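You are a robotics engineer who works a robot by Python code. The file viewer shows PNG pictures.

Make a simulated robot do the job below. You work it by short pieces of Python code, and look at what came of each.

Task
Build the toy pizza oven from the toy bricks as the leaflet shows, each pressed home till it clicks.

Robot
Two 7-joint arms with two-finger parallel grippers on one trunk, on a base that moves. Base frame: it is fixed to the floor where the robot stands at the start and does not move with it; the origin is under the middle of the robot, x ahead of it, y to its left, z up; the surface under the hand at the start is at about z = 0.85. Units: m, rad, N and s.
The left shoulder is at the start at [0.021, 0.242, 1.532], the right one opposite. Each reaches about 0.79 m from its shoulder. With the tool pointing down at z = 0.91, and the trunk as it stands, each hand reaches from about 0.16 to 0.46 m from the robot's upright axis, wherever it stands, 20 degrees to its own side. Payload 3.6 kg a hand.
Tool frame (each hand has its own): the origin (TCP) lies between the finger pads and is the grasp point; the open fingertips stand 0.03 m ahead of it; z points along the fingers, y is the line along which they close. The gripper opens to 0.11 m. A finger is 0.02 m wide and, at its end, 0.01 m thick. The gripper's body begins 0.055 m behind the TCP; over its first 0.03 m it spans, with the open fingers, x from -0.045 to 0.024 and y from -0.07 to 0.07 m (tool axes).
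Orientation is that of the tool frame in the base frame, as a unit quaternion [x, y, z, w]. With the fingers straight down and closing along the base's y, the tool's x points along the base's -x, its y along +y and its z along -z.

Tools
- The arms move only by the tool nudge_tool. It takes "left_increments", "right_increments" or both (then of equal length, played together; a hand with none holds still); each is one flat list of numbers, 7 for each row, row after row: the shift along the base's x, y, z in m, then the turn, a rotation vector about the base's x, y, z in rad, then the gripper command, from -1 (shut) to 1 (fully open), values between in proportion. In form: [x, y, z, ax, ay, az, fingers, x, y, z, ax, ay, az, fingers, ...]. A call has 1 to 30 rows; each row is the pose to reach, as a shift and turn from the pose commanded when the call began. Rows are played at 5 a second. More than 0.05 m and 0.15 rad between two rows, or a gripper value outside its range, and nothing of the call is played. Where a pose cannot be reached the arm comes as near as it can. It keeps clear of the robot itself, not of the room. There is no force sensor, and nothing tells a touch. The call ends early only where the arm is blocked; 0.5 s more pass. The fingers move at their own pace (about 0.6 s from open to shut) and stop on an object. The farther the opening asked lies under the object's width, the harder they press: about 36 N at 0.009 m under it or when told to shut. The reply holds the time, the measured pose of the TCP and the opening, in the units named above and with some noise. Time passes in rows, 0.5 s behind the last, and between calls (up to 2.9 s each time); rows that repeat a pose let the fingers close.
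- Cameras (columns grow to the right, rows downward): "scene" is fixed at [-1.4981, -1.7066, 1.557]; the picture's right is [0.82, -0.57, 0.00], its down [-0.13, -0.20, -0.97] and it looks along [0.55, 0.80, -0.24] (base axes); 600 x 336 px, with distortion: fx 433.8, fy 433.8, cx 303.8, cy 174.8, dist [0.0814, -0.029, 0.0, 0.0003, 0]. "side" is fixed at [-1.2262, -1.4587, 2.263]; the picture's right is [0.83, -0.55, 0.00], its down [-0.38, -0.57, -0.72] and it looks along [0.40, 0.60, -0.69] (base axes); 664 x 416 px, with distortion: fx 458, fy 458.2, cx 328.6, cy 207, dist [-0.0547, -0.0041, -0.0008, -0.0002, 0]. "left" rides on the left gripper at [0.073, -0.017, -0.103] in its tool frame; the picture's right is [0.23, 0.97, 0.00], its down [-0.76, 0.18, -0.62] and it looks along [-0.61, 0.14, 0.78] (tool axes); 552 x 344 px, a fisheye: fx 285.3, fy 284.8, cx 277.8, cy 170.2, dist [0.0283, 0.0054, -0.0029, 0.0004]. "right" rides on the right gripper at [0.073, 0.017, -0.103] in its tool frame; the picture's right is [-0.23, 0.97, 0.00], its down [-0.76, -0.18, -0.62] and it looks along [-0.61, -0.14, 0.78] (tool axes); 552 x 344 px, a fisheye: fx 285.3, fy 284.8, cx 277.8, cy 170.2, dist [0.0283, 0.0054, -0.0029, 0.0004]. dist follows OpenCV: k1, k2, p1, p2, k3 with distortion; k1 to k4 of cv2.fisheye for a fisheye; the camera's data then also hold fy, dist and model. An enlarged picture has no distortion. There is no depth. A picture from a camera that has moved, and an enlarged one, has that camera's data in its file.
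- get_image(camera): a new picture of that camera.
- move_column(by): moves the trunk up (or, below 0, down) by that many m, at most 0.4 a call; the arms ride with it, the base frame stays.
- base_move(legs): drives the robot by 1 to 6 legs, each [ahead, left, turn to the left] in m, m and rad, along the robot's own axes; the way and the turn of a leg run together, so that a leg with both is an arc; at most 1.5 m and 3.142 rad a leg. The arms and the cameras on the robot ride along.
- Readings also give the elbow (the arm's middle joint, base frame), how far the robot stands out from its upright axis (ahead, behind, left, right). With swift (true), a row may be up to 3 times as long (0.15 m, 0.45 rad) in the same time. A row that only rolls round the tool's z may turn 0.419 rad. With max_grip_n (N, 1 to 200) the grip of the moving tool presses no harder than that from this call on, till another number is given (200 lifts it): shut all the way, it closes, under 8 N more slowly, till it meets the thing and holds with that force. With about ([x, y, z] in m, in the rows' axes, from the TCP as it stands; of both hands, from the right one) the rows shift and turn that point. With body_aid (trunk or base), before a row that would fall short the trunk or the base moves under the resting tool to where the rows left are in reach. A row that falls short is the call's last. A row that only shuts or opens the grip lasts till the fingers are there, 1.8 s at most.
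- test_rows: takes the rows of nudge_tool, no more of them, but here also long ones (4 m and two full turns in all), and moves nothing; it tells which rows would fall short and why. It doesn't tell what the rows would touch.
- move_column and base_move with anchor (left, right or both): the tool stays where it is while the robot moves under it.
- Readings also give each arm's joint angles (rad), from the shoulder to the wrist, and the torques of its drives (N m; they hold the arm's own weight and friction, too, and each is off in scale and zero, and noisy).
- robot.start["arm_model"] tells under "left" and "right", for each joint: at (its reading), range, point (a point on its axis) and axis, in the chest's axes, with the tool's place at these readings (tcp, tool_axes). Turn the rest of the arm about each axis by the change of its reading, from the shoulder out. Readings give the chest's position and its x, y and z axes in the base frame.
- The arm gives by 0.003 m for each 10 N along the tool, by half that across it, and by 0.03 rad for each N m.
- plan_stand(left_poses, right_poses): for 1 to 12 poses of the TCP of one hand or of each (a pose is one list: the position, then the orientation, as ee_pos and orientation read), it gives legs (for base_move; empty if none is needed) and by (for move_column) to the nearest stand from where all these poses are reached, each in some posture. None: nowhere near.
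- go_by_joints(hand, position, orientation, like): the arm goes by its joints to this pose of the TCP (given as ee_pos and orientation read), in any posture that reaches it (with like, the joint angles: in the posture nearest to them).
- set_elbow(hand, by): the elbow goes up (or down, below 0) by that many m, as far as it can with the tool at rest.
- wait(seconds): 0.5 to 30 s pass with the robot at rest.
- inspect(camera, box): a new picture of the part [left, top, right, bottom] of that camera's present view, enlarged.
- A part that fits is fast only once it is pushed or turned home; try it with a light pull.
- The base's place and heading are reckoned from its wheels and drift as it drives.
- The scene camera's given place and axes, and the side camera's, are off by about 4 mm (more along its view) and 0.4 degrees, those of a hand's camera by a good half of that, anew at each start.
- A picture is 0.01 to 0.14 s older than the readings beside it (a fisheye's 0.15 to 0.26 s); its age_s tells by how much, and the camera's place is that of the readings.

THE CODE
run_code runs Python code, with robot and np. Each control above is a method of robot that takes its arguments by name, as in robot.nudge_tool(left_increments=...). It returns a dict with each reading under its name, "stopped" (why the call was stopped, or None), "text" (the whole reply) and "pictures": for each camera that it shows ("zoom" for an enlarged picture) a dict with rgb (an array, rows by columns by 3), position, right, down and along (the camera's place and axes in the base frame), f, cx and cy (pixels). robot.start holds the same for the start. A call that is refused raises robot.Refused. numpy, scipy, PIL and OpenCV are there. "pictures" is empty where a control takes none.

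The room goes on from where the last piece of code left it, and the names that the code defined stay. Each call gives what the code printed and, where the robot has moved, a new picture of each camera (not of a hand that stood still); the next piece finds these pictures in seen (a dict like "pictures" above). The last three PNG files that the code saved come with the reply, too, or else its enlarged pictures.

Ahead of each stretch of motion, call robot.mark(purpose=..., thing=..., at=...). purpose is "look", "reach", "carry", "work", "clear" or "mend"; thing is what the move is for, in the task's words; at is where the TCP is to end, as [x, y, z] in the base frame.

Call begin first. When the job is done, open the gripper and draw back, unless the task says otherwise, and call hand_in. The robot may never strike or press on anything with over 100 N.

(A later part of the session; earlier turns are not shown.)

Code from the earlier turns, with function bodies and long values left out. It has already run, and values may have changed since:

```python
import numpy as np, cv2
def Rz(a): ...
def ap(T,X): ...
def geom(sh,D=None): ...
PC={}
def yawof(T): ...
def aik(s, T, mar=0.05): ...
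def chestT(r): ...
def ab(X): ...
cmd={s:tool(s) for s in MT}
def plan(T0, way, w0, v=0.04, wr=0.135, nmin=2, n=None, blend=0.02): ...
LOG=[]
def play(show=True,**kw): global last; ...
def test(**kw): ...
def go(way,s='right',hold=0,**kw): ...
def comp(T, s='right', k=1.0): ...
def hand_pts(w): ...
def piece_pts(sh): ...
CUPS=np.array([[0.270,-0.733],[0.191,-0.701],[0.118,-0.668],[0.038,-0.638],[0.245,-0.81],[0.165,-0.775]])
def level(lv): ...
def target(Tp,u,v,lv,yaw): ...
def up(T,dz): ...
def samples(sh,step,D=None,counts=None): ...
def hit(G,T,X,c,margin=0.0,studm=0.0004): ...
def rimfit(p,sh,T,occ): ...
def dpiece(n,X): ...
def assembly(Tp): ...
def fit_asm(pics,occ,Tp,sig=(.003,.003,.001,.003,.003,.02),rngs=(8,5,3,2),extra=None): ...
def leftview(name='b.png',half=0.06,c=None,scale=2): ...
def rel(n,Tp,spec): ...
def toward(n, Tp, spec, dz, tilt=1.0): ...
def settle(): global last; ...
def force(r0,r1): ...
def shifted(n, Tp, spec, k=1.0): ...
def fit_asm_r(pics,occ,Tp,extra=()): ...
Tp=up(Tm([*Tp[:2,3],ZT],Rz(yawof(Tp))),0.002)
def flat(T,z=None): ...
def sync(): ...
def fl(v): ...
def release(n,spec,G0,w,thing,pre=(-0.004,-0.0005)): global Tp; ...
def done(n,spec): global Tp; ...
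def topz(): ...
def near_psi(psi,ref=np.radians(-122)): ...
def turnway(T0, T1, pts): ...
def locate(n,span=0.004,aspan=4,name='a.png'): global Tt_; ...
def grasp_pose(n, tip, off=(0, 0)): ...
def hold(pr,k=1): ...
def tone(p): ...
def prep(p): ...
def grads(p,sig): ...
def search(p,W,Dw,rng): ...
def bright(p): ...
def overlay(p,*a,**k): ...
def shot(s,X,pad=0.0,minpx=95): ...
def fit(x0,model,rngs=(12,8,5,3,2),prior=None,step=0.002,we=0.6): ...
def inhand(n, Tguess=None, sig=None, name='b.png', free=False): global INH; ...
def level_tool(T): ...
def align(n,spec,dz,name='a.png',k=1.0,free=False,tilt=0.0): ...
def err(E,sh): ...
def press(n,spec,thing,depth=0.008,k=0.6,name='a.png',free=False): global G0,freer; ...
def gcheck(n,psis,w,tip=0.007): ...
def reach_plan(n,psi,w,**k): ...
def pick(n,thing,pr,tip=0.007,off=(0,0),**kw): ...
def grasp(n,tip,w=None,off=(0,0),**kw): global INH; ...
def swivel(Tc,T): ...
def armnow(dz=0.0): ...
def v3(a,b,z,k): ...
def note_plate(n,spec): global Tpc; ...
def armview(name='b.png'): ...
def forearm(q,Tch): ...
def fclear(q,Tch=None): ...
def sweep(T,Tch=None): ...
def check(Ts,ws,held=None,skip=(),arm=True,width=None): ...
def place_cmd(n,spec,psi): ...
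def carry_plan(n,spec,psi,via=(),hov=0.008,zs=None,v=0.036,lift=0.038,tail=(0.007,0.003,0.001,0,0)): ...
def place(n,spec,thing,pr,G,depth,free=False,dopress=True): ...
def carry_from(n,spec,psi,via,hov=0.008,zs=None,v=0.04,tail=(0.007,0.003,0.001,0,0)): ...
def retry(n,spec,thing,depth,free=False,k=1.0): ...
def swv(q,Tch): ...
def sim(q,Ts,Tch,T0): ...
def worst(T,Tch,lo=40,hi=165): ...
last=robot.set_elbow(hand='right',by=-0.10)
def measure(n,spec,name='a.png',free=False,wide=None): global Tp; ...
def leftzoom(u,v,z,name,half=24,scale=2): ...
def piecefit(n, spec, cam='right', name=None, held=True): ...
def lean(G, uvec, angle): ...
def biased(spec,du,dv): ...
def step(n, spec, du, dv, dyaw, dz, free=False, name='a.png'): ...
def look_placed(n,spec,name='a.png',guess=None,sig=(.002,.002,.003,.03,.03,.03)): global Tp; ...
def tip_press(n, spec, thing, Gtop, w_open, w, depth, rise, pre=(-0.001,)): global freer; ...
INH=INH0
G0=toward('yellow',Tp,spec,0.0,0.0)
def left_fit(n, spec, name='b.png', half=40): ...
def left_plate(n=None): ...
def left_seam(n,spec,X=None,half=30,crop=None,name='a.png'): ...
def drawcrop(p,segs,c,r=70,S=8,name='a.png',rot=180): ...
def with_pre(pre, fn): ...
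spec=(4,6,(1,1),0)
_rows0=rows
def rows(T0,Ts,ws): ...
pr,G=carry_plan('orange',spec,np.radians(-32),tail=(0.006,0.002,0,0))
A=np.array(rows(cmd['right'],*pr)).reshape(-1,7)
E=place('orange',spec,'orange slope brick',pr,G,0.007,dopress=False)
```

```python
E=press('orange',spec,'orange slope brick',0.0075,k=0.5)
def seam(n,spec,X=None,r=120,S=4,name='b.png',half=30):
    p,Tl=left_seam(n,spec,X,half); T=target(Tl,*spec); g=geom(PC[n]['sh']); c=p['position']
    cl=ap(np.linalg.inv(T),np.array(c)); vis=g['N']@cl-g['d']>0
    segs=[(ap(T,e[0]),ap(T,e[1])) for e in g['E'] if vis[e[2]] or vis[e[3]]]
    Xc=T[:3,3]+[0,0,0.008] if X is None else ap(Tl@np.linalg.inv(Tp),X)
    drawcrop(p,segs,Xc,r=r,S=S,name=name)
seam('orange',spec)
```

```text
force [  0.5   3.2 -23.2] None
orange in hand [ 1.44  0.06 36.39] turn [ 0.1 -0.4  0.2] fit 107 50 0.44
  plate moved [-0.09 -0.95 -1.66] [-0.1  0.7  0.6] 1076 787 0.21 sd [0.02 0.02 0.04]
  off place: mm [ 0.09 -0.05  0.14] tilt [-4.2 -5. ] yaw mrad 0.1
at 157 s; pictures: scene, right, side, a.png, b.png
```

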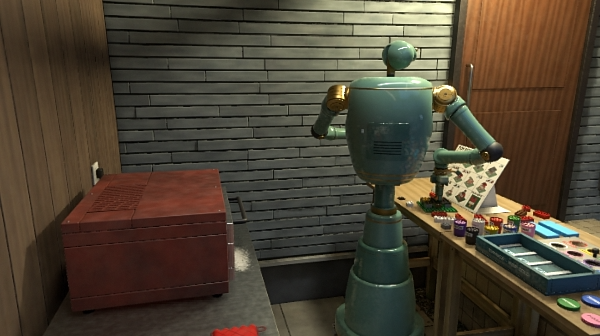

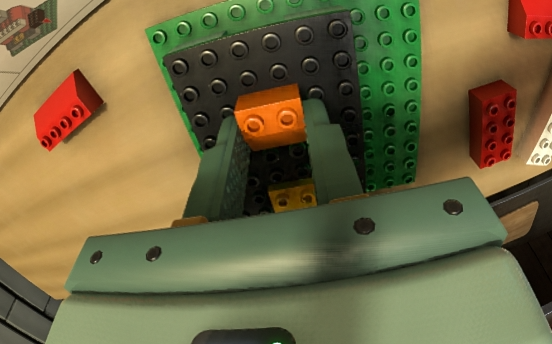

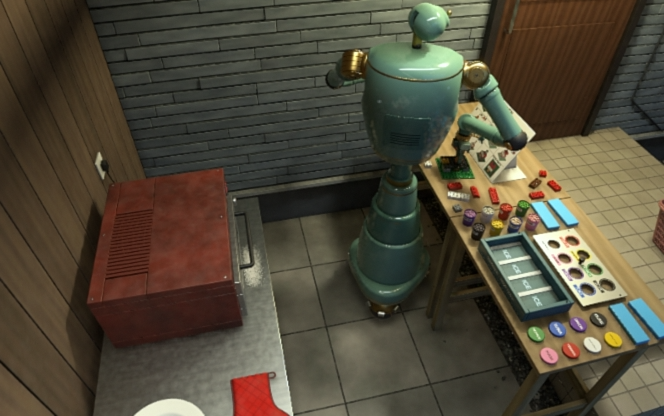

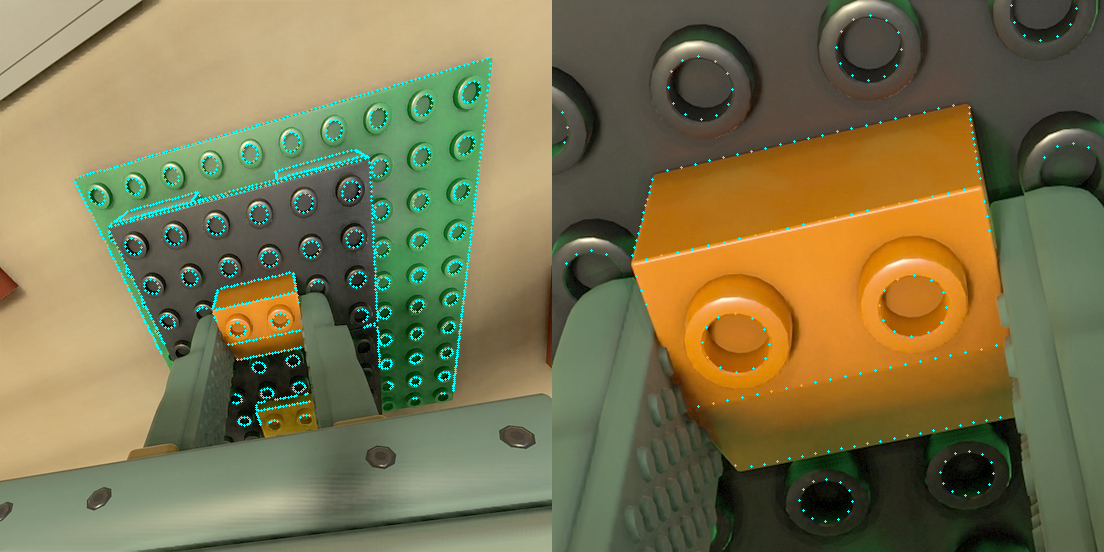

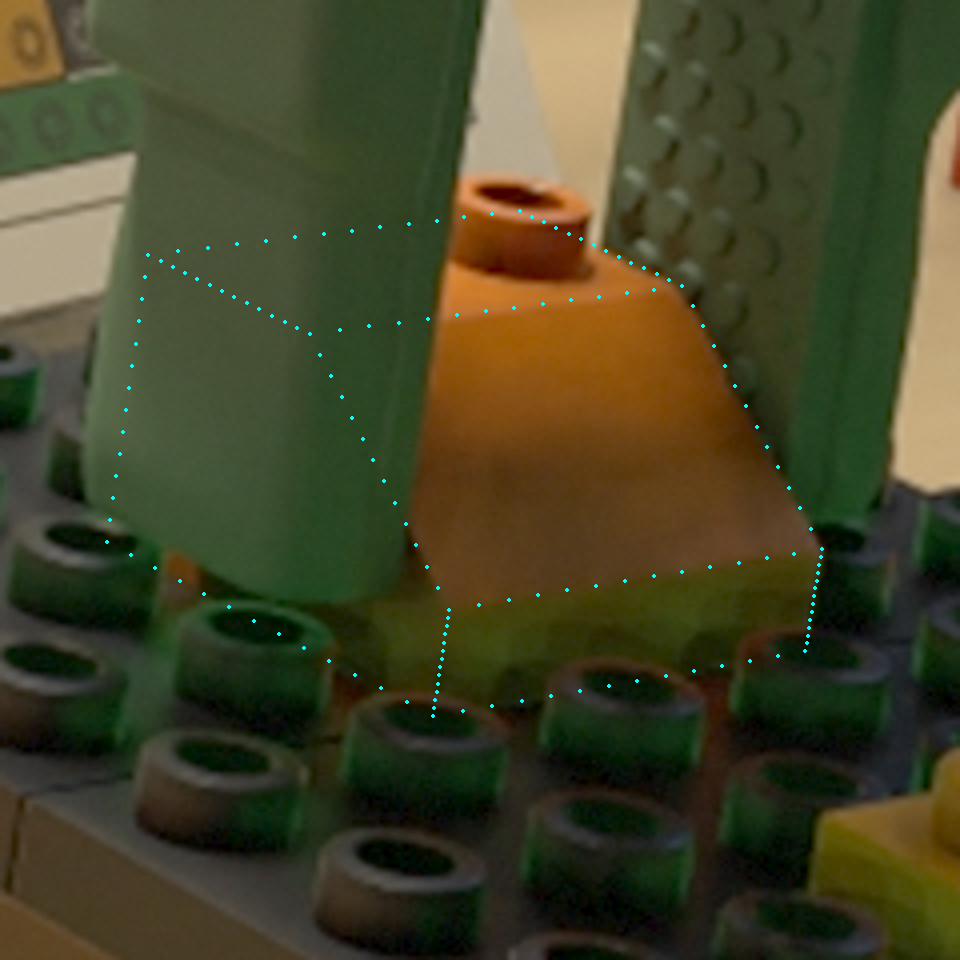

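```python
note_plate('orange',spec); release('orange',spec,G0,0.040,'orange slope brick')
print(np.degrees(yawof(PC['redA']['T'])))
psi=near_psi(yawof(PC['redA']['T'])+np.pi/2); psi=psi if abs(psi-np.radians(-122))<np.pi/2 else near_psi(psi+np.pi); print(np.degrees(psi))
gcheck('redA',[psi],0.074)
pr=reach_plan('redA',psi,0.074); check(*pr); test(right=pr); print(np.round(pr[1],3))
for T in pr[0]: print(ab(T[:3,3]),round(np.degrees(near_psi(yawof(T)))))
```

```text
plate in command frame [ 0.2637 -0.3364  0.8477] -122.31 seen [ 0.2631 -0.3366  0.8477] -122.29
158.1507947325678
-111.84920526743228
-112 3 rows; {'leaflet': (131.0, 2)} q end 
14 rows; {'leaflet': (93.5, 0), 'black1': (8.6, 0), 'orange': (3.4, 1), 'brown26': (9.8, 0), 'black2': (3.4, 0), 'arm-leaf': (141.1, 0), 'elbow limit': (78.1, 6)} q end [-1.11  0.63 -0.32  2.3   0.3  -1.27  0.67]
every row is in reach
[0.04  0.04  0.04  0.074 0.074 0.074 0.074 0.074 0.074 0.074 0.074 0.074 0.074 0.074]
[ 0.3845 -0.206   0.9251] -32
[ 0.3826 -0.2095  0.9453] -34
[ 0.375  -0.2236  0.9481] -42
[ 0.3669 -0.2385  0.9492] -50
[ 0.3589 -0.2534  0.9503] -58
[ 0.3508 -0.2684  0.9515] -66
[ 0.3428 -0.2833  0.9522] -74
[ 0.3348 -0.2982  0.9486] -82
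[ 0.3267 -0.3131  0.9439] -90
[ 0.3187 -0.328   0.9391] -98
[ 0.3107 -0.3428  0.9344] -107
[ 0.3058 -0.3519  0.9234] -112
[ 0.3054 -0.3526  0.9153] -112
[ 0.3054 -0.3526  0.9153] -112
at 158 s; pictures: scene, right, side
```

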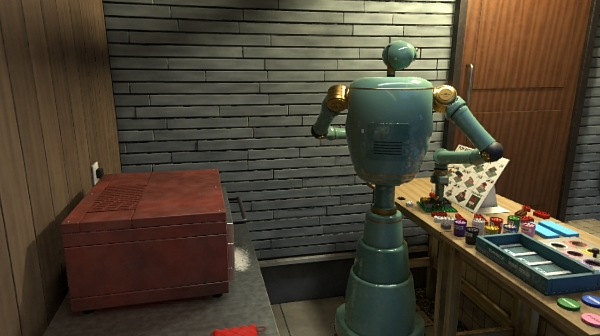

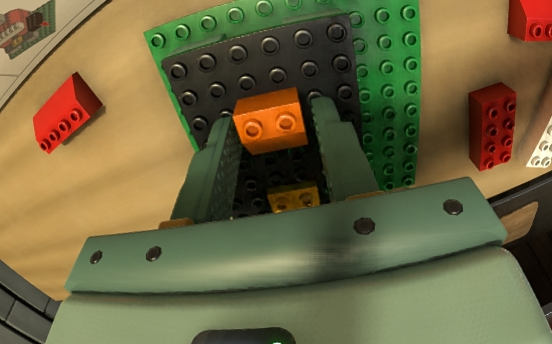

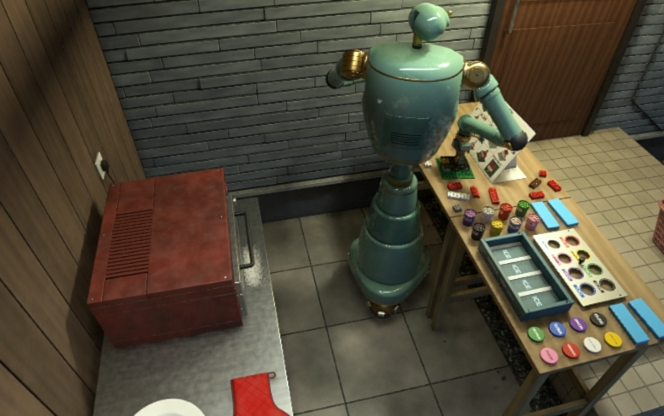

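```python
ok=pick('redA','red 2x4 brick',pr,0.007); print(ok)
spec=(2,5,(1,1),90)
if ok:
    pr,G=carry_plan('redA',biased(spec,-2.0,0),np.radians(-122),hov=0.009); print(np.degrees(yawof(G))); check(*pr,held='redA',width=0.063); test(right=pr)
    for T in pr[0]: print(ab(T[:3,3]),round(np.degrees(near_psi(yawof(T)))))
```

```text
right t 161.1 pos [ 0.1568 -0.4385  0.9145] err mm [-1.2  0.3 -0.8] mrad [-2.5  0.4  4.5] w 0.0742 q [-1.141, 0.539, -0.251, 2.3, 0.314, -1.267, 0.553] tau [-6.74, 1.9, 0.1, 5.29, 0.01, -0.13, -0.03] elbow [ 0.3514 -0.5874  1.2698] chest z 1.4017
redA at [ 0.1593 -0.4386  0.8479] 158.1 moved [ 1.2  0.2 -1.5] -0.05 tilt [ 0.4 -0.6] fit 234 157 0.27
right t 163.2 pos [ 0.1588 -0.4378  0.8863] err mm [-1.7  1.1  0.7] mrad [-2.6 -0.   4. ] w 0.0623 q [-1.066, 0.524, -0.274, 2.189, 0.312, -1.21, 0.531] tau [-6.89, 1.87, -0.05, 4.9, -0.07, -0.06, 0.0] elbow [ 0.3506 -0.5785  1.2494] chest z 1.4017
redA in hand [ 1.55 -0.05 36.48] turn [-0.2 -0.1  0.5] fit 200 136 0.28
True
-122.2818760656259
14 rows; {'leaflet': (78.7, 13), 'black1': (3.4, 13), 'orange': (2.8, 9), 'greyA': (10.2, 13), 'greyB': (10.4, 13), 'yellow': (3.1, 12), 'brown26': (9.8, 13), 'black2': (3.4, 13), 'arm-leaf': (173.7, 12), 'elbow limit': (80.8, 4)} q end [-0.47  0.39 -0.21  2.19  0.87 -1.97  0.82]
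every row is in reach
[ 0.3077 -0.3517  0.8965] -112
[ 0.3095 -0.347   0.9235] -112
[ 0.3206 -0.3176  0.9352] -114
[ 0.3324 -0.2866  0.9457] -116
[ 0.3441 -0.2555  0.9556] -117
[ 0.3562 -0.2235  0.9558] -119
[ 0.3684 -0.1913  0.9543] -121
[ 0.3767 -0.1693  0.9466] -122
[ 0.3771 -0.1683  0.9372] -122
[ 0.3771 -0.1683  0.9322] -122
[ 0.3771 -0.1683  0.9282] -122
[ 0.3771 -0.1683  0.9262] -122
[ 0.3771 -0.1683  0.9252] -122
[ 0.3771 -0.1683  0.9252] -122
at 163 s; pictures: scene, right, side, a.png, b.png
```

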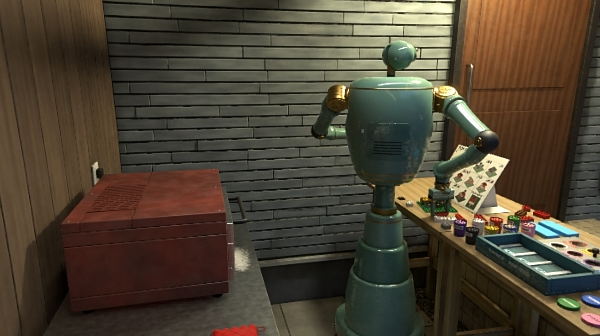

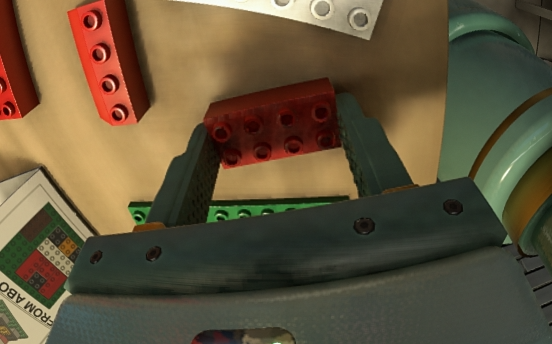

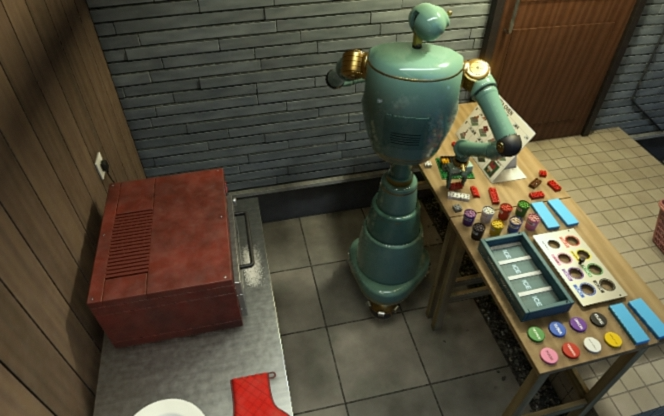

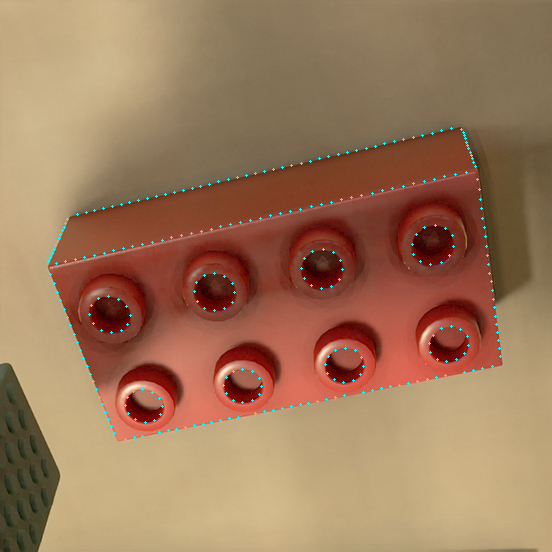

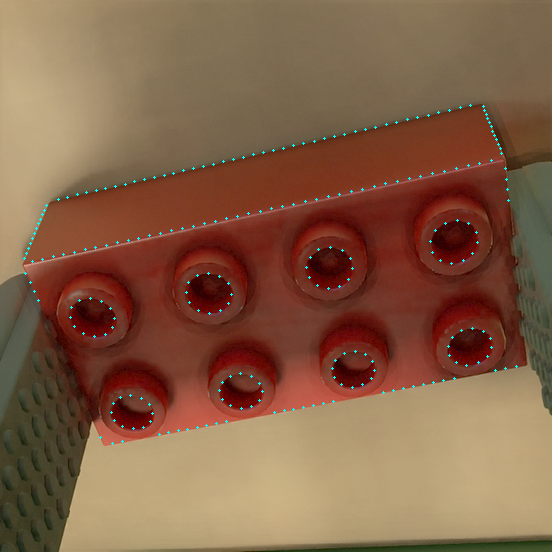

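```python
def carry2(n,spec,psi,via=(),hov=0.009,top=0.021,zs=None,v=0.036,lift=0.038):
    # as carry_plan, but stands over the place higher up, to sink beside a neighbour
    T0=cmd['right']; G=place_cmd(n,spec,psi); zs=zs or max(topz()+0.016+INH[2,3],G[2,3]+hov+top+0.012)
    pts=[(*T0[:2,3],T0[2,3]+lift,0.0)]+list(via)
    if not via:
        d=np.linalg.norm(G[:2,3]-T0[:2,3]); k=max(0.3,1-0.09/d); pts.append((*(T0[:2,3]+(G[:2,3]-T0[:2,3])*k),max(zs+0.002,T0[2,3]+lift),k))
    pts.append((*G[:2,3],zs,1.0)); Ts=turnway(T0,G,pts)+[up(G,hov+top)]
    Ts,ws=plan(T0,[(T,0.0) for T in Ts],0.0,blend=0.016,v=v); Ts=Ts+[up(G,hov+d*top) for d in (0.68,0.38,0.16,0.04,0,0)]
    return (Ts,np.zeros(len(Ts))),G
pr,G=carry2('redA',biased(spec,-2.0,0),np.radians(-122)); check(*pr,held='redA',width=0.063)
print([tuple(ab(T[:3,3])) for T in pr[0][5:]])
robot.mark(purpose='carry',thing='red 2x4 brick',at=fl(place_cmd('redA',spec,np.radians(-122))[:3,3]))
r=play(right=pr); E=measure('redA',spec)
```

```text
15 rows; {'leaflet': (78.7, 14), 'black1': (3.4, 14), 'orange': (2.8, 10), 'greyA': (10.2, 14), 'greyB': (10.4, 14), 'yellow': (3.1, 13), 'brown26': (9.8, 14), 'black2': (3.4, 14), 'arm-leaf': (173.7, 13), 'elbow limit': (70.5, 4)} q end [-0.47  0.39 -0.22  2.19  0.87 -1.97  0.82]
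[(np.float64(0.3552), np.float64(-0.2262), np.float64(0.9595)), (np.float64(0.3672), np.float64(-0.1943), np.float64(0.9588)), (np.float64(0.3763), np.float64(-0.1702), np.float64(0.9541)), (np.float64(0.3771), np.float64(-0.1683), np.float64(0.9462)), (np.float64(0.3771), np.float64(-0.1683), np.float64(0.9394)), (np.float64(0.3771), np.float64(-0.1683), np.float64(0.9331)), (np.float64(0.3771), np.float64(-0.1683), np.float64(0.9285)), (np.float64(0.3771), np.float64(-0.1683), np.float64(0.926)), (np.float64(0.3771), np.float64(-0.1683), np.float64(0.9252)), (np.float64(0.3771), np.float64(-0.1683), np.float64(0.9252))]
right t 166.3 pos [ 0.2888 -0.2943  0.9248] err mm [-2.4 -1.6 -0.3] mrad [-2.1  3.   4.3] w 0.0623 q [-0.487, 0.335, -0.169, 2.197, 0.859, -1.991, 0.764] tau [0.17, 1.84, 1.02, 5.69, -0.15, 0.02, -0.02] elbow [ 0.3451 -0.4551  1.1278] chest z 1.4017
redA in hand [ 1.62 -0.05 36.42] turn [-0.1 -0.1  0.3] fit 181 130 0.21
  plate moved [-1.63  0.4  -1.42] [0.3 3.4 1.7] 1098 695 0.32 sd [0.02 0.02 0.03]
  off place: mm [0.68 0.18 8.58] tilt [-1.4  1.7] yaw mrad 2.5
at 166 s; pictures: scene, right, side, a.png
```

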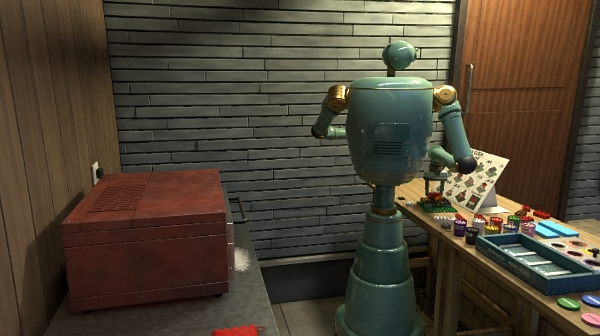

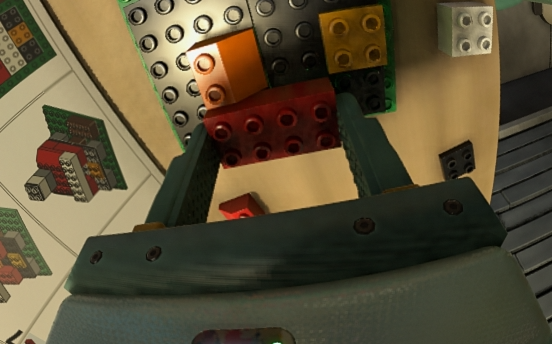

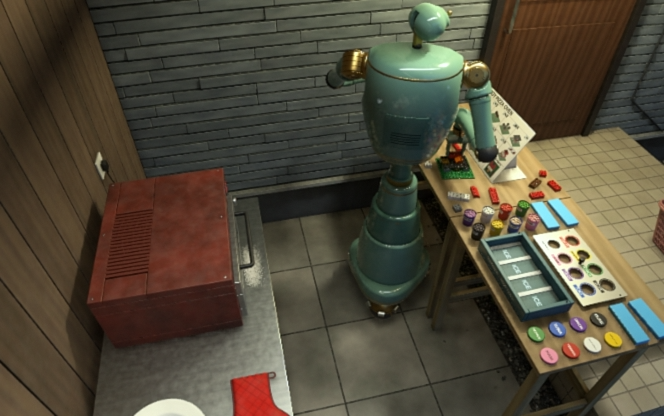

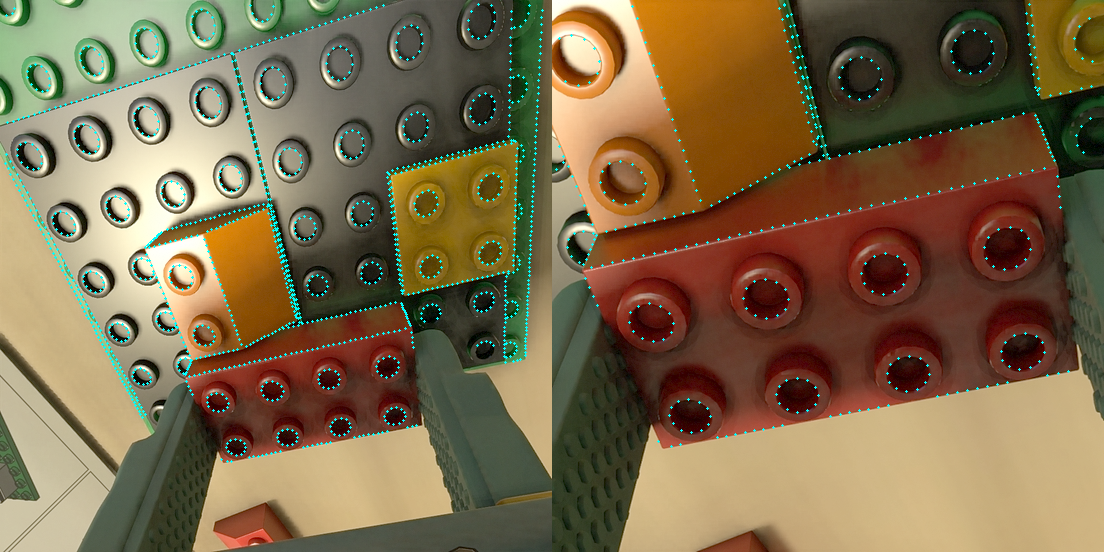

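```python
def uv_(E,spec):
    d=Rz(np.radians(spec[3]))@E[:3,3]*1000; print('   du,dv,dz',np.round(d,2)); return d
E=step('redA',spec,0.3,-0.8,-2.0,0.0054); uv_(E,spec)
```

```text
redA in hand [ 1.62 -0.05 36.42] turn [-0.2 -0.1  0.3] fit 186 128 0.19
  plate moved [ 1.29  1.28 -0.2 ] [ 0.1  0.3 -1.5] 998 650 0.33 sd [0.02 0.02 0.03]
  off place: mm [-0.02 -0.39  6.03] tilt [-0.7  1.7] yaw mrad 2.3
   du,dv,dz [ 0.39 -0.02  6.03]
at 167 s; pictures: scene, side, a.png
```

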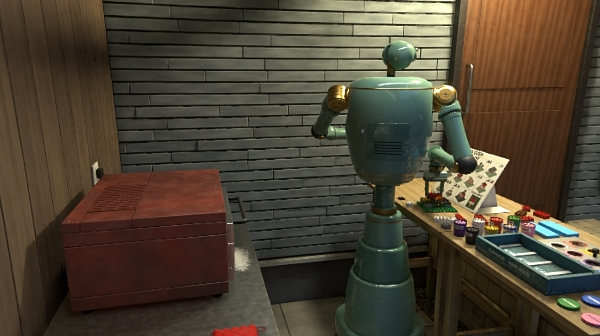

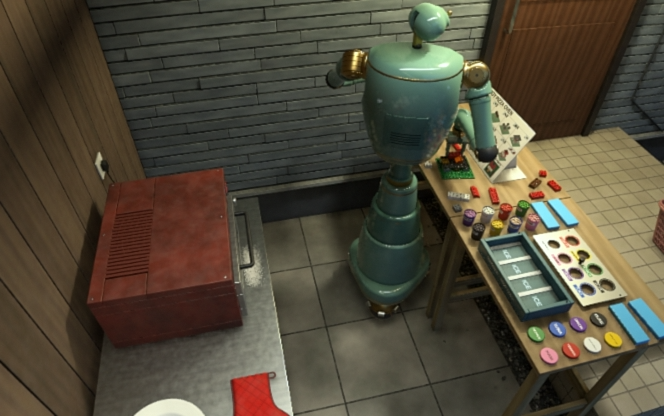

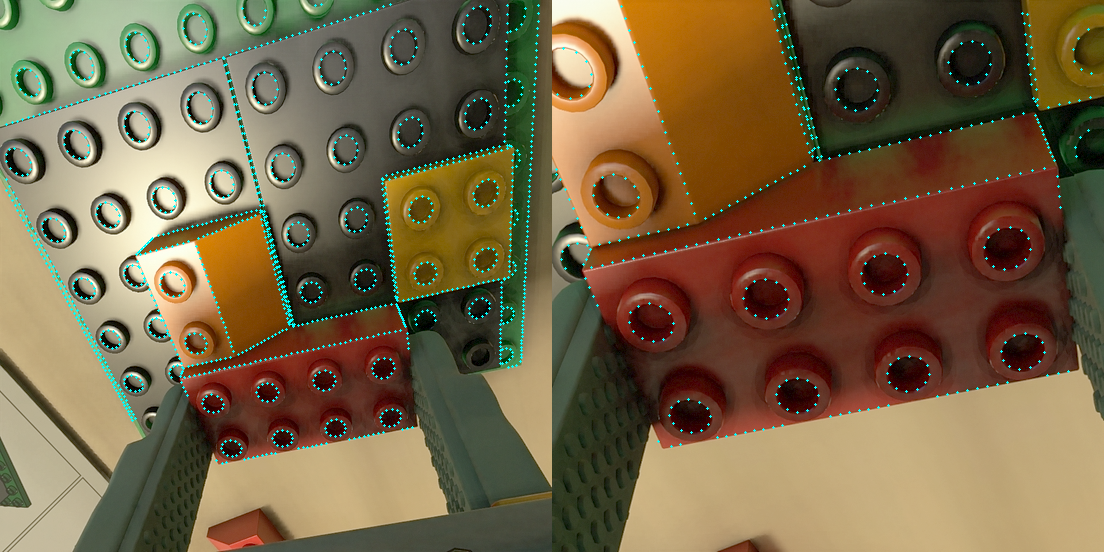

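```python
E=press('redA',spec,'red 2x4 brick',0.011,k=0.6); uv_(E,spec); seam('redA',spec,r=150,S=3)
```

```text
force [  0.8   7.1 -33.3] None
redA in hand [ 1.59 -0.08 36.45] turn [-0.1 -0.3  0.9] fit 161 110 0.15
  plate moved [ 1.29 -0.66 -0.97] [-1.4  2.7  1.8] 965 637 0.23 sd [0.02 0.02 0.03]
  off place: mm [0.   0.05 0.08] tilt [-3.6  2.5] yaw mrad 0.6
   du,dv,dz [-0.05  0.    0.08]
at 169 s; pictures: scene, right, side, a.png, b.png
```

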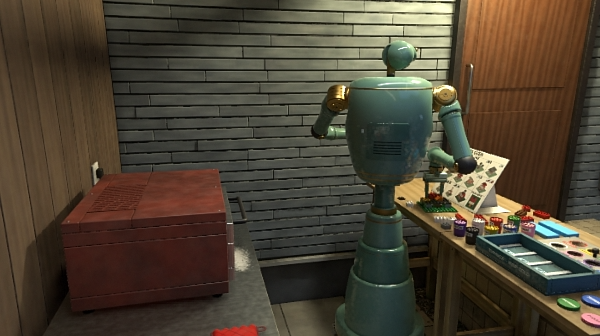

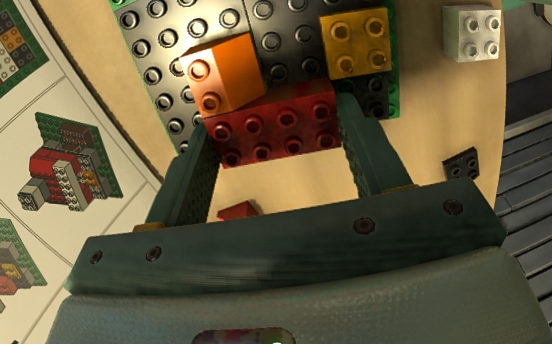

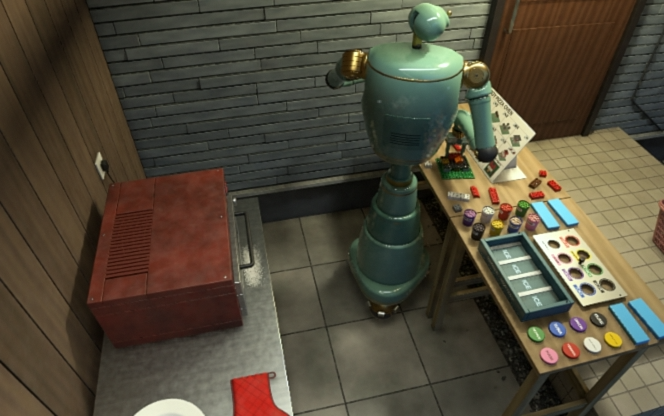

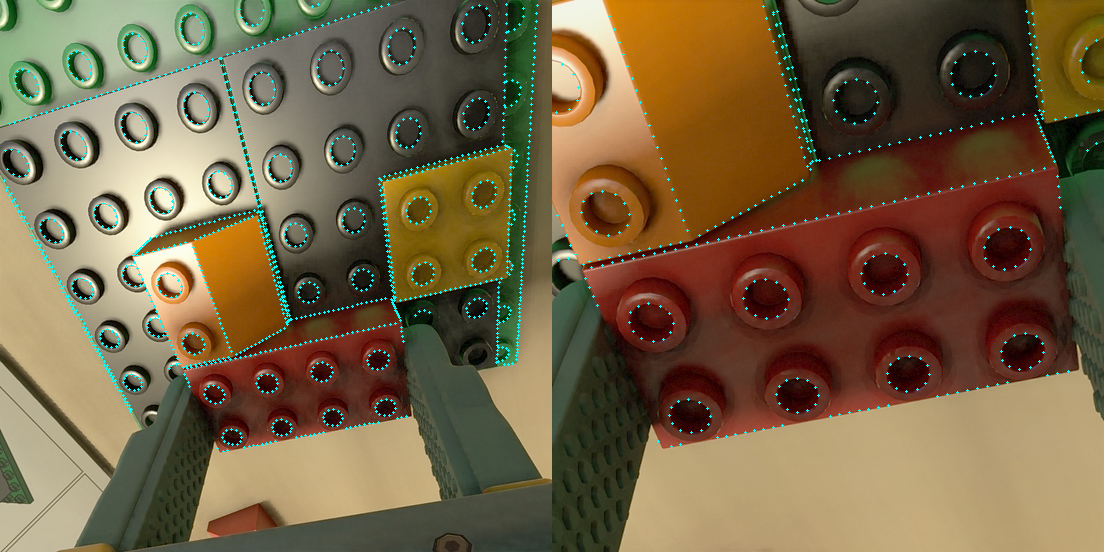

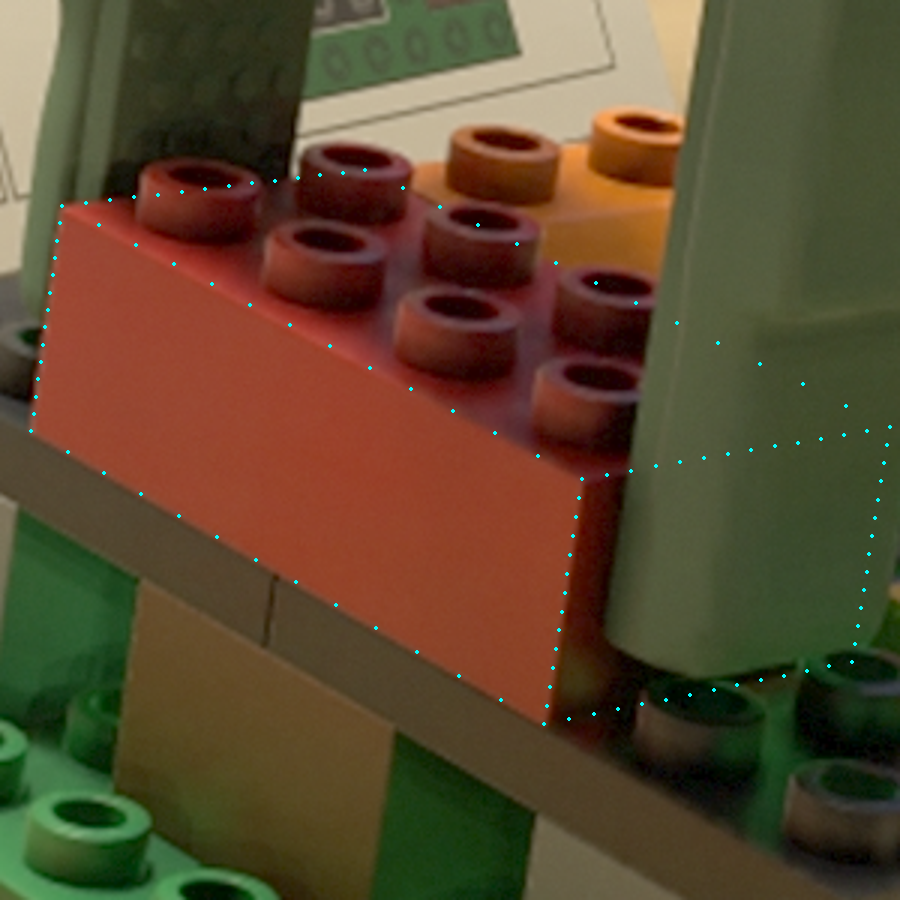

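```python
note_plate('redA',spec); release('redA',spec,G0,0.074,'red 2x4 brick')
def grip_psi(n,length=True,ref=-122):
    y=yawof(PC[n]['T'])+(np.pi/2 if length else 0); r=np.radians(ref); return r+(y-r+np.pi/2)%np.pi-np.pi/2
psi=grip_psi('redB'); print(np.degrees(psi),ab(PC['redB']['T'][:3,3]))
gcheck('redB',[psi],0.074)
pr=reach_plan('redB',psi,0.074,via=[v3(.385,-.28,0.958,0.1),v3(.42,-.43,0.958,0.4),v3(.54,-.49,0.95,0.8)],v=0.04); check(*pr); test(right=pr)
q=sim(np.array(last['right_joint angles']),pr[0],chestT(last),cmd['right'])
print([ab(np.r_[c,0])[:2] for c in CUPS])
```

```text
plate in command frame [ 0.2639 -0.3343  0.8475] -122.52 seen [ 0.2641 -0.3356  0.8484] -122.18
-111.98139350249791 [ 0.6508 -0.4981  0.8493]
-112 3 rows; {'leaflet': (81.1, 0)} q end 
17 rows; {'leaflet': (54.8, 9), 'black1': (4.1, 0), 'redA': (4.3, 0), 'orange': (7.6, 1), 'greyA': (10.5, 0), 'greyB': (10.5, 0), 'yellow': (9.0, 0), 'black2': (4.1, 0), 'arm-leaf': (75.0, 13), 'elbow limit': (92.9, 4)} q end [-0.84  0.51  0.86  1.42  1.4  -1.45 -0.86]
every row is in reach
     [ 0.3763 -0.1683  0.9275] True swivel 156 clear 175 [-0.49  0.33 -0.17  2.2   0.86 -2.    0.77]
     [ 0.3775 -0.1835  0.948 ] True swivel 154 clear 185 [-0.54  0.34 -0.13  2.3   0.91 -2.06  0.8 ]
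     [ 0.3805 -0.222   0.9522] True swivel 141 clear 184 [-0.69  0.41 -0.07  2.36  0.88 -1.93  0.74]
     [ 0.3835 -0.2607  0.956 ] True swivel 122 clear 184 [-0.86  0.46 -0.    2.41  0.84 -1.78  0.66]
     [ 0.3895 -0.2991  0.958 ] True swivel 96 clear 179 [-1.02  0.5   0.08  2.42  0.8  -1.6   0.56]
     [ 0.3983 -0.3372  0.958 ] True swivel 88 clear 172 [-1.12  0.27  0.28  2.4   0.83 -1.54  0.22]
     [ 0.4072 -0.3753  0.958 ] True swivel 91 clear 164 [-1.12  0.02  0.49  2.37  0.92 -1.55 -0.14]
     [ 0.4162 -0.4133  0.958 ] True swivel 91 clear 161 [-1.12 -0.09  0.64  2.31  1.02 -1.53 -0.38]
     [ 0.4397 -0.4398  0.9567] True swivel 91 clear 148 [-1.12 -0.05  0.73  2.23  1.11 -1.51 -0.48]
     [ 0.4747 -0.4573  0.9544] True swivel 92 clear 127 [-1.11  0.05  0.79  2.13  1.2  -1.5  -0.53]
     [ 0.5096 -0.4748  0.952 ] True swivel 93 clear 111 [-1.09  0.15  0.84  2.02  1.28 -1.49 -0.59]
     [ 0.5452 -0.4897  0.9489] True swivel 94 clear 99 [-1.06  0.24  0.88  1.89  1.34 -1.49 -0.66]
     [ 0.5835 -0.4932  0.9427] True swivel 97 clear 83 [-1.    0.34  0.89  1.75  1.38 -1.49 -0.71]
     [ 0.6219 -0.496   0.9362] True swivel 99 clear 75 [-0.94  0.44  0.89  1.6   1.41 -1.49 -0.77]
     [ 0.649  -0.498   0.9251] True swivel 101 clear 75 [-0.87  0.51  0.88  1.46  1.42 -1.48 -0.83]
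     [ 0.6508 -0.4981  0.9153] True swivel 101 clear 76 [-0.84  0.51  0.86  1.42  1.4  -1.45 -0.86]
     [ 0.6508 -0.4981  0.9153] True swivel 101 clear 76 [-0.84  0.51  0.86  1.42  1.4  -1.45 -0.86]
[array([ 0.5158, -0.5867]), array([ 0.4306, -0.5852]), array([ 0.3506, -0.5807]), array([ 0.2651, -0.5815]), array([ 0.5202, -0.6675]), array([ 0.4329, -0.6636])]
at 170 s; pictures: scene, right, side
```

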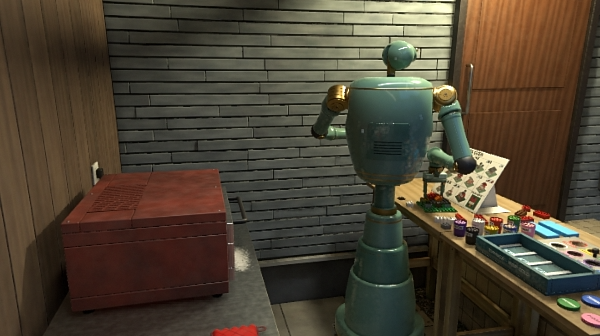

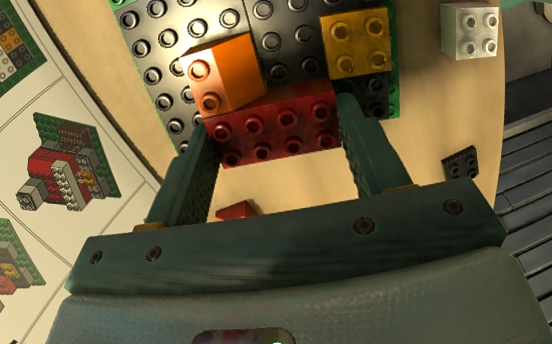

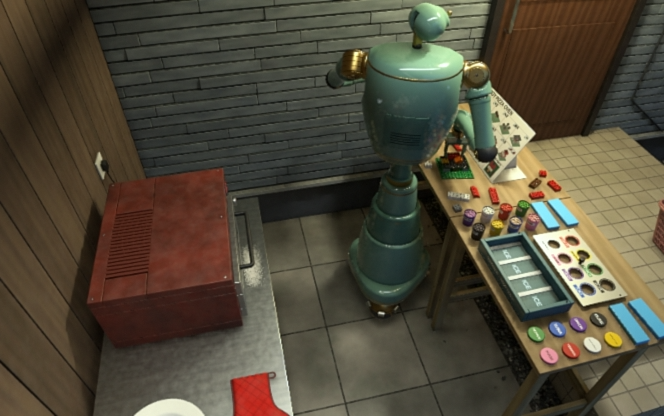

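```python
def sweep2(T,Tch=None):
    Tch=chestT(last) if Tch is None else Tch
    Q,E,W=aik('right',np.linalg.inv(Tch)@T); g=(Q[:,5]<0)&(Q[:,0]<1.5)&(Q[:,1]>-0.6)
    o=sorted((round(swv(q,Tch)),round(fclear(q,Tch)*1000)) for q in Q[g]); print(ab(T[:3,3]),[x for x in o if x[0]>40 or x[0]<-120][::3])
for i in (7,9,11,13,16): sweep2(pr[0][i])
print([(ab(l[2][:3,3]).tolist(),round(swv(np.array(l[4]['right_joint angles']),chestT(l[4])))) for l in LOG if l[0]=='right' and ab(l[2][:3,3])[0]>0.5])
```

```text
[ 0.4162 -0.4133  0.958 ] [(-157, 161), (-142, 161), (98, 161), (113, 161)]
[ 0.4747 -0.4573  0.9544] [(-180, 127), (-165, 127), (-150, 127), (-135, 127), (95, 127), (110, 127), (125, 127), (140, 127), (155, 127), (170, 127)]
[ 0.5452 -0.4897  0.9489] [(-179, 99), (-164, 99), (-149, 92), (-134, 81), (91, 99), (106, 99), (121, 99), (136, 99), (151, 99), (166, 99)]
[ 0.6219 -0.496   0.9362] [(-180, 75), (-165, 62), (-150, 47), (-135, 35), (85, 75), (100, 75), (115, 75), (130, 75), (145, 75), (160, 75), (175, 75)]
[ 0.6508 -0.4981  0.9153] [(-176, 59), (-161, 42), (-146, 27), (-131, 15), (74, 76), (89, 76), (104, 76), (119, 76), (134, 76), (149, 76), (164, 76), (179, 65)]
[([0.5788, -0.4474, 0.9263], 118), ([0.5729, -0.4481, 0.8855], 118), ([0.7186, -0.4817, 1.0454], 104), ([0.7195, -0.4795, 0.8851], 95), ([0.7336, -0.4667, 0.9562], 119), ([0.7373, -0.3152, 0.9407], 85), ([0.7361, -0.3129, 0.887], 67), ([0.7497, -0.3113, 0.9065], 95), ([0.7332, -0.4553, 0.9653], 93), ([0.7443, -0.238, 0.9906], 116), ([0.7421, -0.2331, 0.9088], 80), ([0.7428, -0.2369, 0.8798], 59), ([0.7423, -0.2357, 0.9687], 58), ([0.7007, -0.4756, 0.9743], 103), ([0.5163, -0.4396, 0.9086], 112), ([0.5174, -0.441, 0.8793], 112), ([0.5164, -0.4417, 0.8817], 112)]
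at 170 s; pictures: none, as the robot has not moved
```

```python
pr=with_pre([(up(cmd['right'],0.012),0.074)],lambda:reach_plan('redB',psi,0.074,via=[v3(.385,-.28,0.958,0.1),v3(.42,-.43,0.958,0.4),v3(.54,-.49,0.95,0.8)],v=0.04,zs=0.953)); check(*pr)
ok=pick('redB','red 2x4 brick',pr,0.007); print(ok)
spec=(6,5,(1,1),90)
if ok:
    pr,G=carry2('redB',biased(spec,1.8,0),np.radians(-122),via=[v3(.54,-.485,0.945,0.2),v3(.42,-.43,0.953,0.6),v3(.375,-.31,0.958,0.9)],v=0.04); print(np.degrees(yawof(G))); check(*pr,held='redB',width=0.063); test(right=pr)
    for T in pr[0]: print(ab(T[:3,3]),round(np.degrees(near_psi(yawof(T)))))
```

```text
18 rows; {'leaflet': (54.8, 10), 'black1': (4.1, 0), 'redA': (4.3, 0), 'orange': (9.4, 1), 'greyA': (10.5, 0), 'greyB': (10.5, 0), 'yellow': (9.0, 0), 'black2': (4.1, 0), 'arm-leaf': (75.0, 14), 'elbow limit': (93.5, 5)} q end [-0.84  0.51  0.86  1.42  1.4  -1.45 -0.86]
right t 173.8 pos [ 0.4283 -0.699   0.9151] err mm [ 0.4 -0.  -0.2] mrad [ 2.5  0.8 -0.9] w 0.0746 q [-0.677, 0.412, 1.012, 1.414, 1.307, -1.653, -0.911] tau [-5.49, 8.41, 4.74, 4.11, -0.16, 0.02, 0.04] elbow [ 0.3737 -0.5202  1.1826] chest z 1.4018
redB at [ 0.4277 -0.6977  0.8467] 158.08 moved [-0.2  1.3 -2.7] 0.06 tilt [0.5 2.1] fit 234 168 0.34
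right t 175.8 pos [ 0.4275 -0.6976  0.8842] err mm [0.2 0.1 0.3] mrad [ 2.1  1.  -1.8] w 0.0626 q [-0.625, 0.41, 0.97, 1.307, 1.239, -1.552, -0.988] tau [-4.97, 8.95, 4.46, 3.88, -0.09, -0.08, 0.02] elbow [ 0.3814 -0.5095  1.1713] chest z 1.4018
redB in hand [-0.19  0.03 34.21] turn [0.  0.2 0.2] fit 201 129 0.19
True
-122.51366169793299
21 rows; {'leaflet': (51.6, 6), 'arm-leaf': (73.4, 1), 'elbow limit': (76.5, 11), 'greyE': (10.5, 20), 'black2': (3.2, 20), 'orange': (1.1, 16), 'brown26': (9.6, 20), 'greyD': (9.8, 20), 'black1': (3.2, 20), 'yellow': (1.2, 20)} q end [-0.68 -0.33  0.28  2.28  0.52 -1.84 -0.06]
every row is in reach
[ 0.6498 -0.4971  0.8955] -112
[ 0.6425 -0.4963  0.9225] -112
[ 0.6068 -0.4924  0.9309] -113
[ 0.5702 -0.4883  0.9386] -113
[ 0.5342 -0.482   0.9453] -114
[ 0.5002 -0.4668  0.9477] -115
[ 0.4662 -0.4512  0.9499] -117
[ 0.4324 -0.4356  0.9522] -118
[ 0.4116 -0.4077  0.9539] -119
[ 0.3985 -0.3727  0.9554] -120
[ 0.3854 -0.3377  0.9568] -121
[ 0.3739 -0.3023  0.9577] -122
[ 0.3679 -0.2655  0.9567] -122
[ 0.3634 -0.2369  0.9521] -122
[ 0.363  -0.2345  0.9437] -123
[ 0.363  -0.2345  0.937 ] -123
[ 0.363  -0.2345  0.9307] -123
[ 0.363  -0.2345  0.9261] -123
[ 0.363  -0.2345  0.9236] -123
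[ 0.363  -0.2345  0.9227] -123
[ 0.363  -0.2345  0.9227] -123
at 176 s; pictures: scene, right, side, a.png, b.png
```

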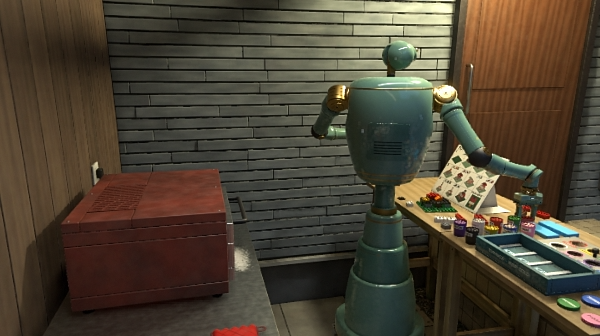

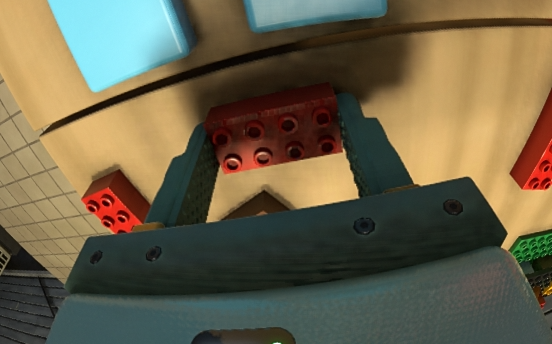

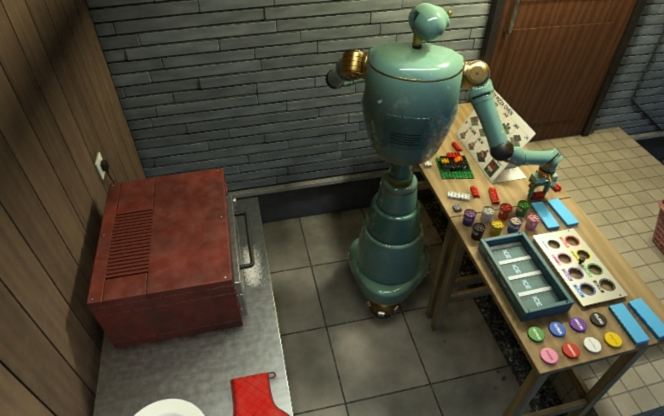

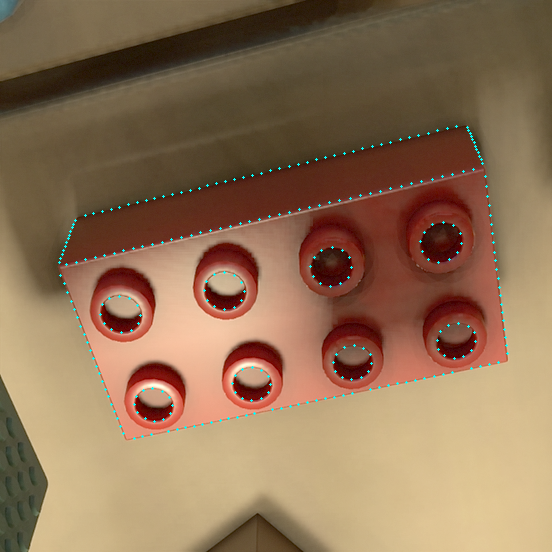

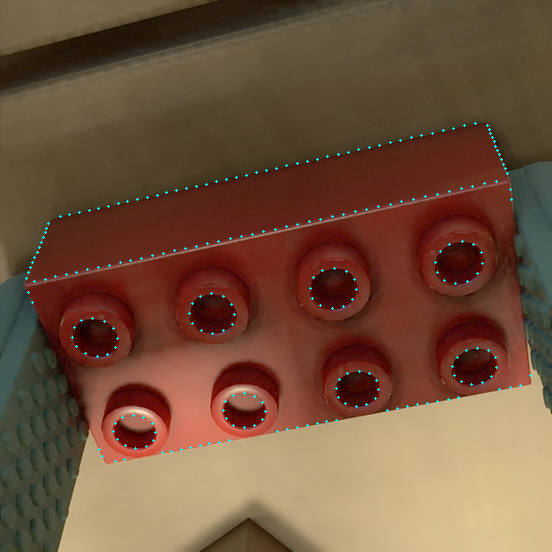

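```python
G=up(cmd['right'],0.003)
robot.mark(purpose='mend',thing='red 2x4 brick',at=fl(G[:3,3]))
play(right=([cmd['right'],G,G],[0.070,0.070,0.0])); INH[2,3]+=0.003; inhand('redB',name='b.png')
pr,G=carry2('redB',biased(spec,1.8,0),np.radians(-122),via=[v3(.54,-.485,0.945,0.2),v3(.42,-.43,0.953,0.6),v3(.375,-.31,0.959,0.9)],v=0.04); check(*pr,held='redB',width=0.063); test(right=pr)
```

```text
right t 177.9 pos [ 0.4265 -0.6971  0.8868] err mm [-0.8  0.7 -0. ] mrad [ 3.6  1.9 -1.5] w 0.0624 q [-0.632, 0.41, 0.972, 1.319, 1.246, -1.562, -0.979] tau [-5.3, 9.61, 4.47, 3.98, -0.05, -0.11, 0.02] elbow [ 0.3778 -0.5088  1.1728] chest z 1.4018
redB in hand [-0.05  0.02 36.32] turn [ 0.1  0.1 -0.1] fit 201 131 0.19
21 rows; {'leaflet': (51.6, 6), 'arm-leaf': (73.5, 1), 'elbow limit': (72.3, 11), 'greyE': (10.5, 19), 'black2': (3.2, 19), 'orange': (1.1, 16), 'brown26': (9.6, 19), 'greyD': (9.8, 19), 'black1': (3.2, 19), 'yellow': (1.2, 19)} q end [-0.68 -0.33  0.28  2.29  0.53 -1.85 -0.05]
every row is in reach
at 178 s; pictures: scene, side, b.png
```

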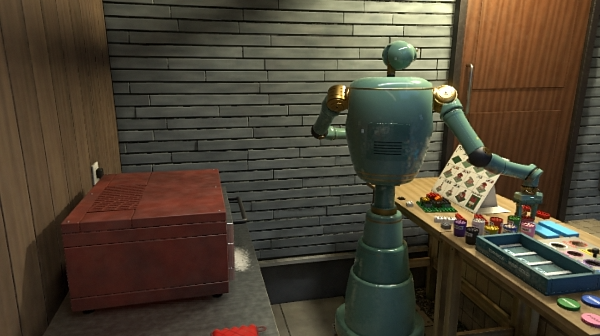

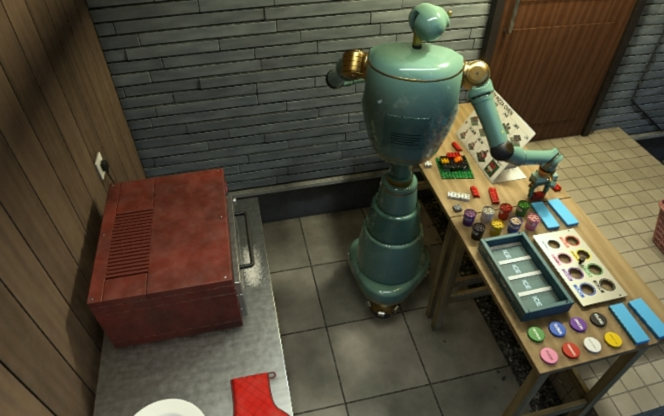

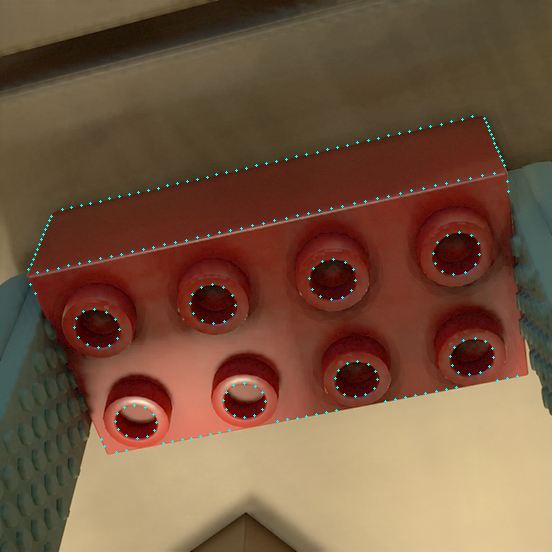

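```python
pr,G=carry2('redB',biased(spec,2.0,0),np.radians(-122),via=[v3(.54,-.485,0.945,0.2),v3(.42,-.43,0.953,0.6),v3(.375,-.31,0.959,0.9)],v=0.04)
robot.mark(purpose='carry',thing='red 2x4 brick',at=fl(place_cmd('redB',spec,np.radians(-122))[:3,3]))
r=play(right=pr); E=measure('redB',spec); uv_(E,spec)
```

```text
right t 182.2 pos [ 0.2531 -0.3504  0.925 ] err mm [-1.2 -0.9  0.1] mrad [-0.2 -1.2  2.7] w 0.0624 q [-0.738, -0.096, 0.138, 2.299, 0.613, -1.852, 0.202] tau [-2.74, 0.15, 0.58, 5.68, 0.0, 0.0, -0.03] elbow [ 0.2025 -0.472   1.1561] chest z 1.4017
redB in hand [-0.05 -0.04 36.33] turn [0.1 0.3 0.6] fit 201 135 0.44
  plate moved [-1.67  1.05 -0.87] [-0.4  0.4 -6.2] 1192 822 0.25 sd [0.02 0.02 0.03]
  off place: mm [ 0.69 -2.32  8.16] tilt [-1.3 -0.7] yaw mrad 2.2
   du,dv,dz [2.32 0.69 8.16]
at 182 s; pictures: scene, right, side, a.png
```

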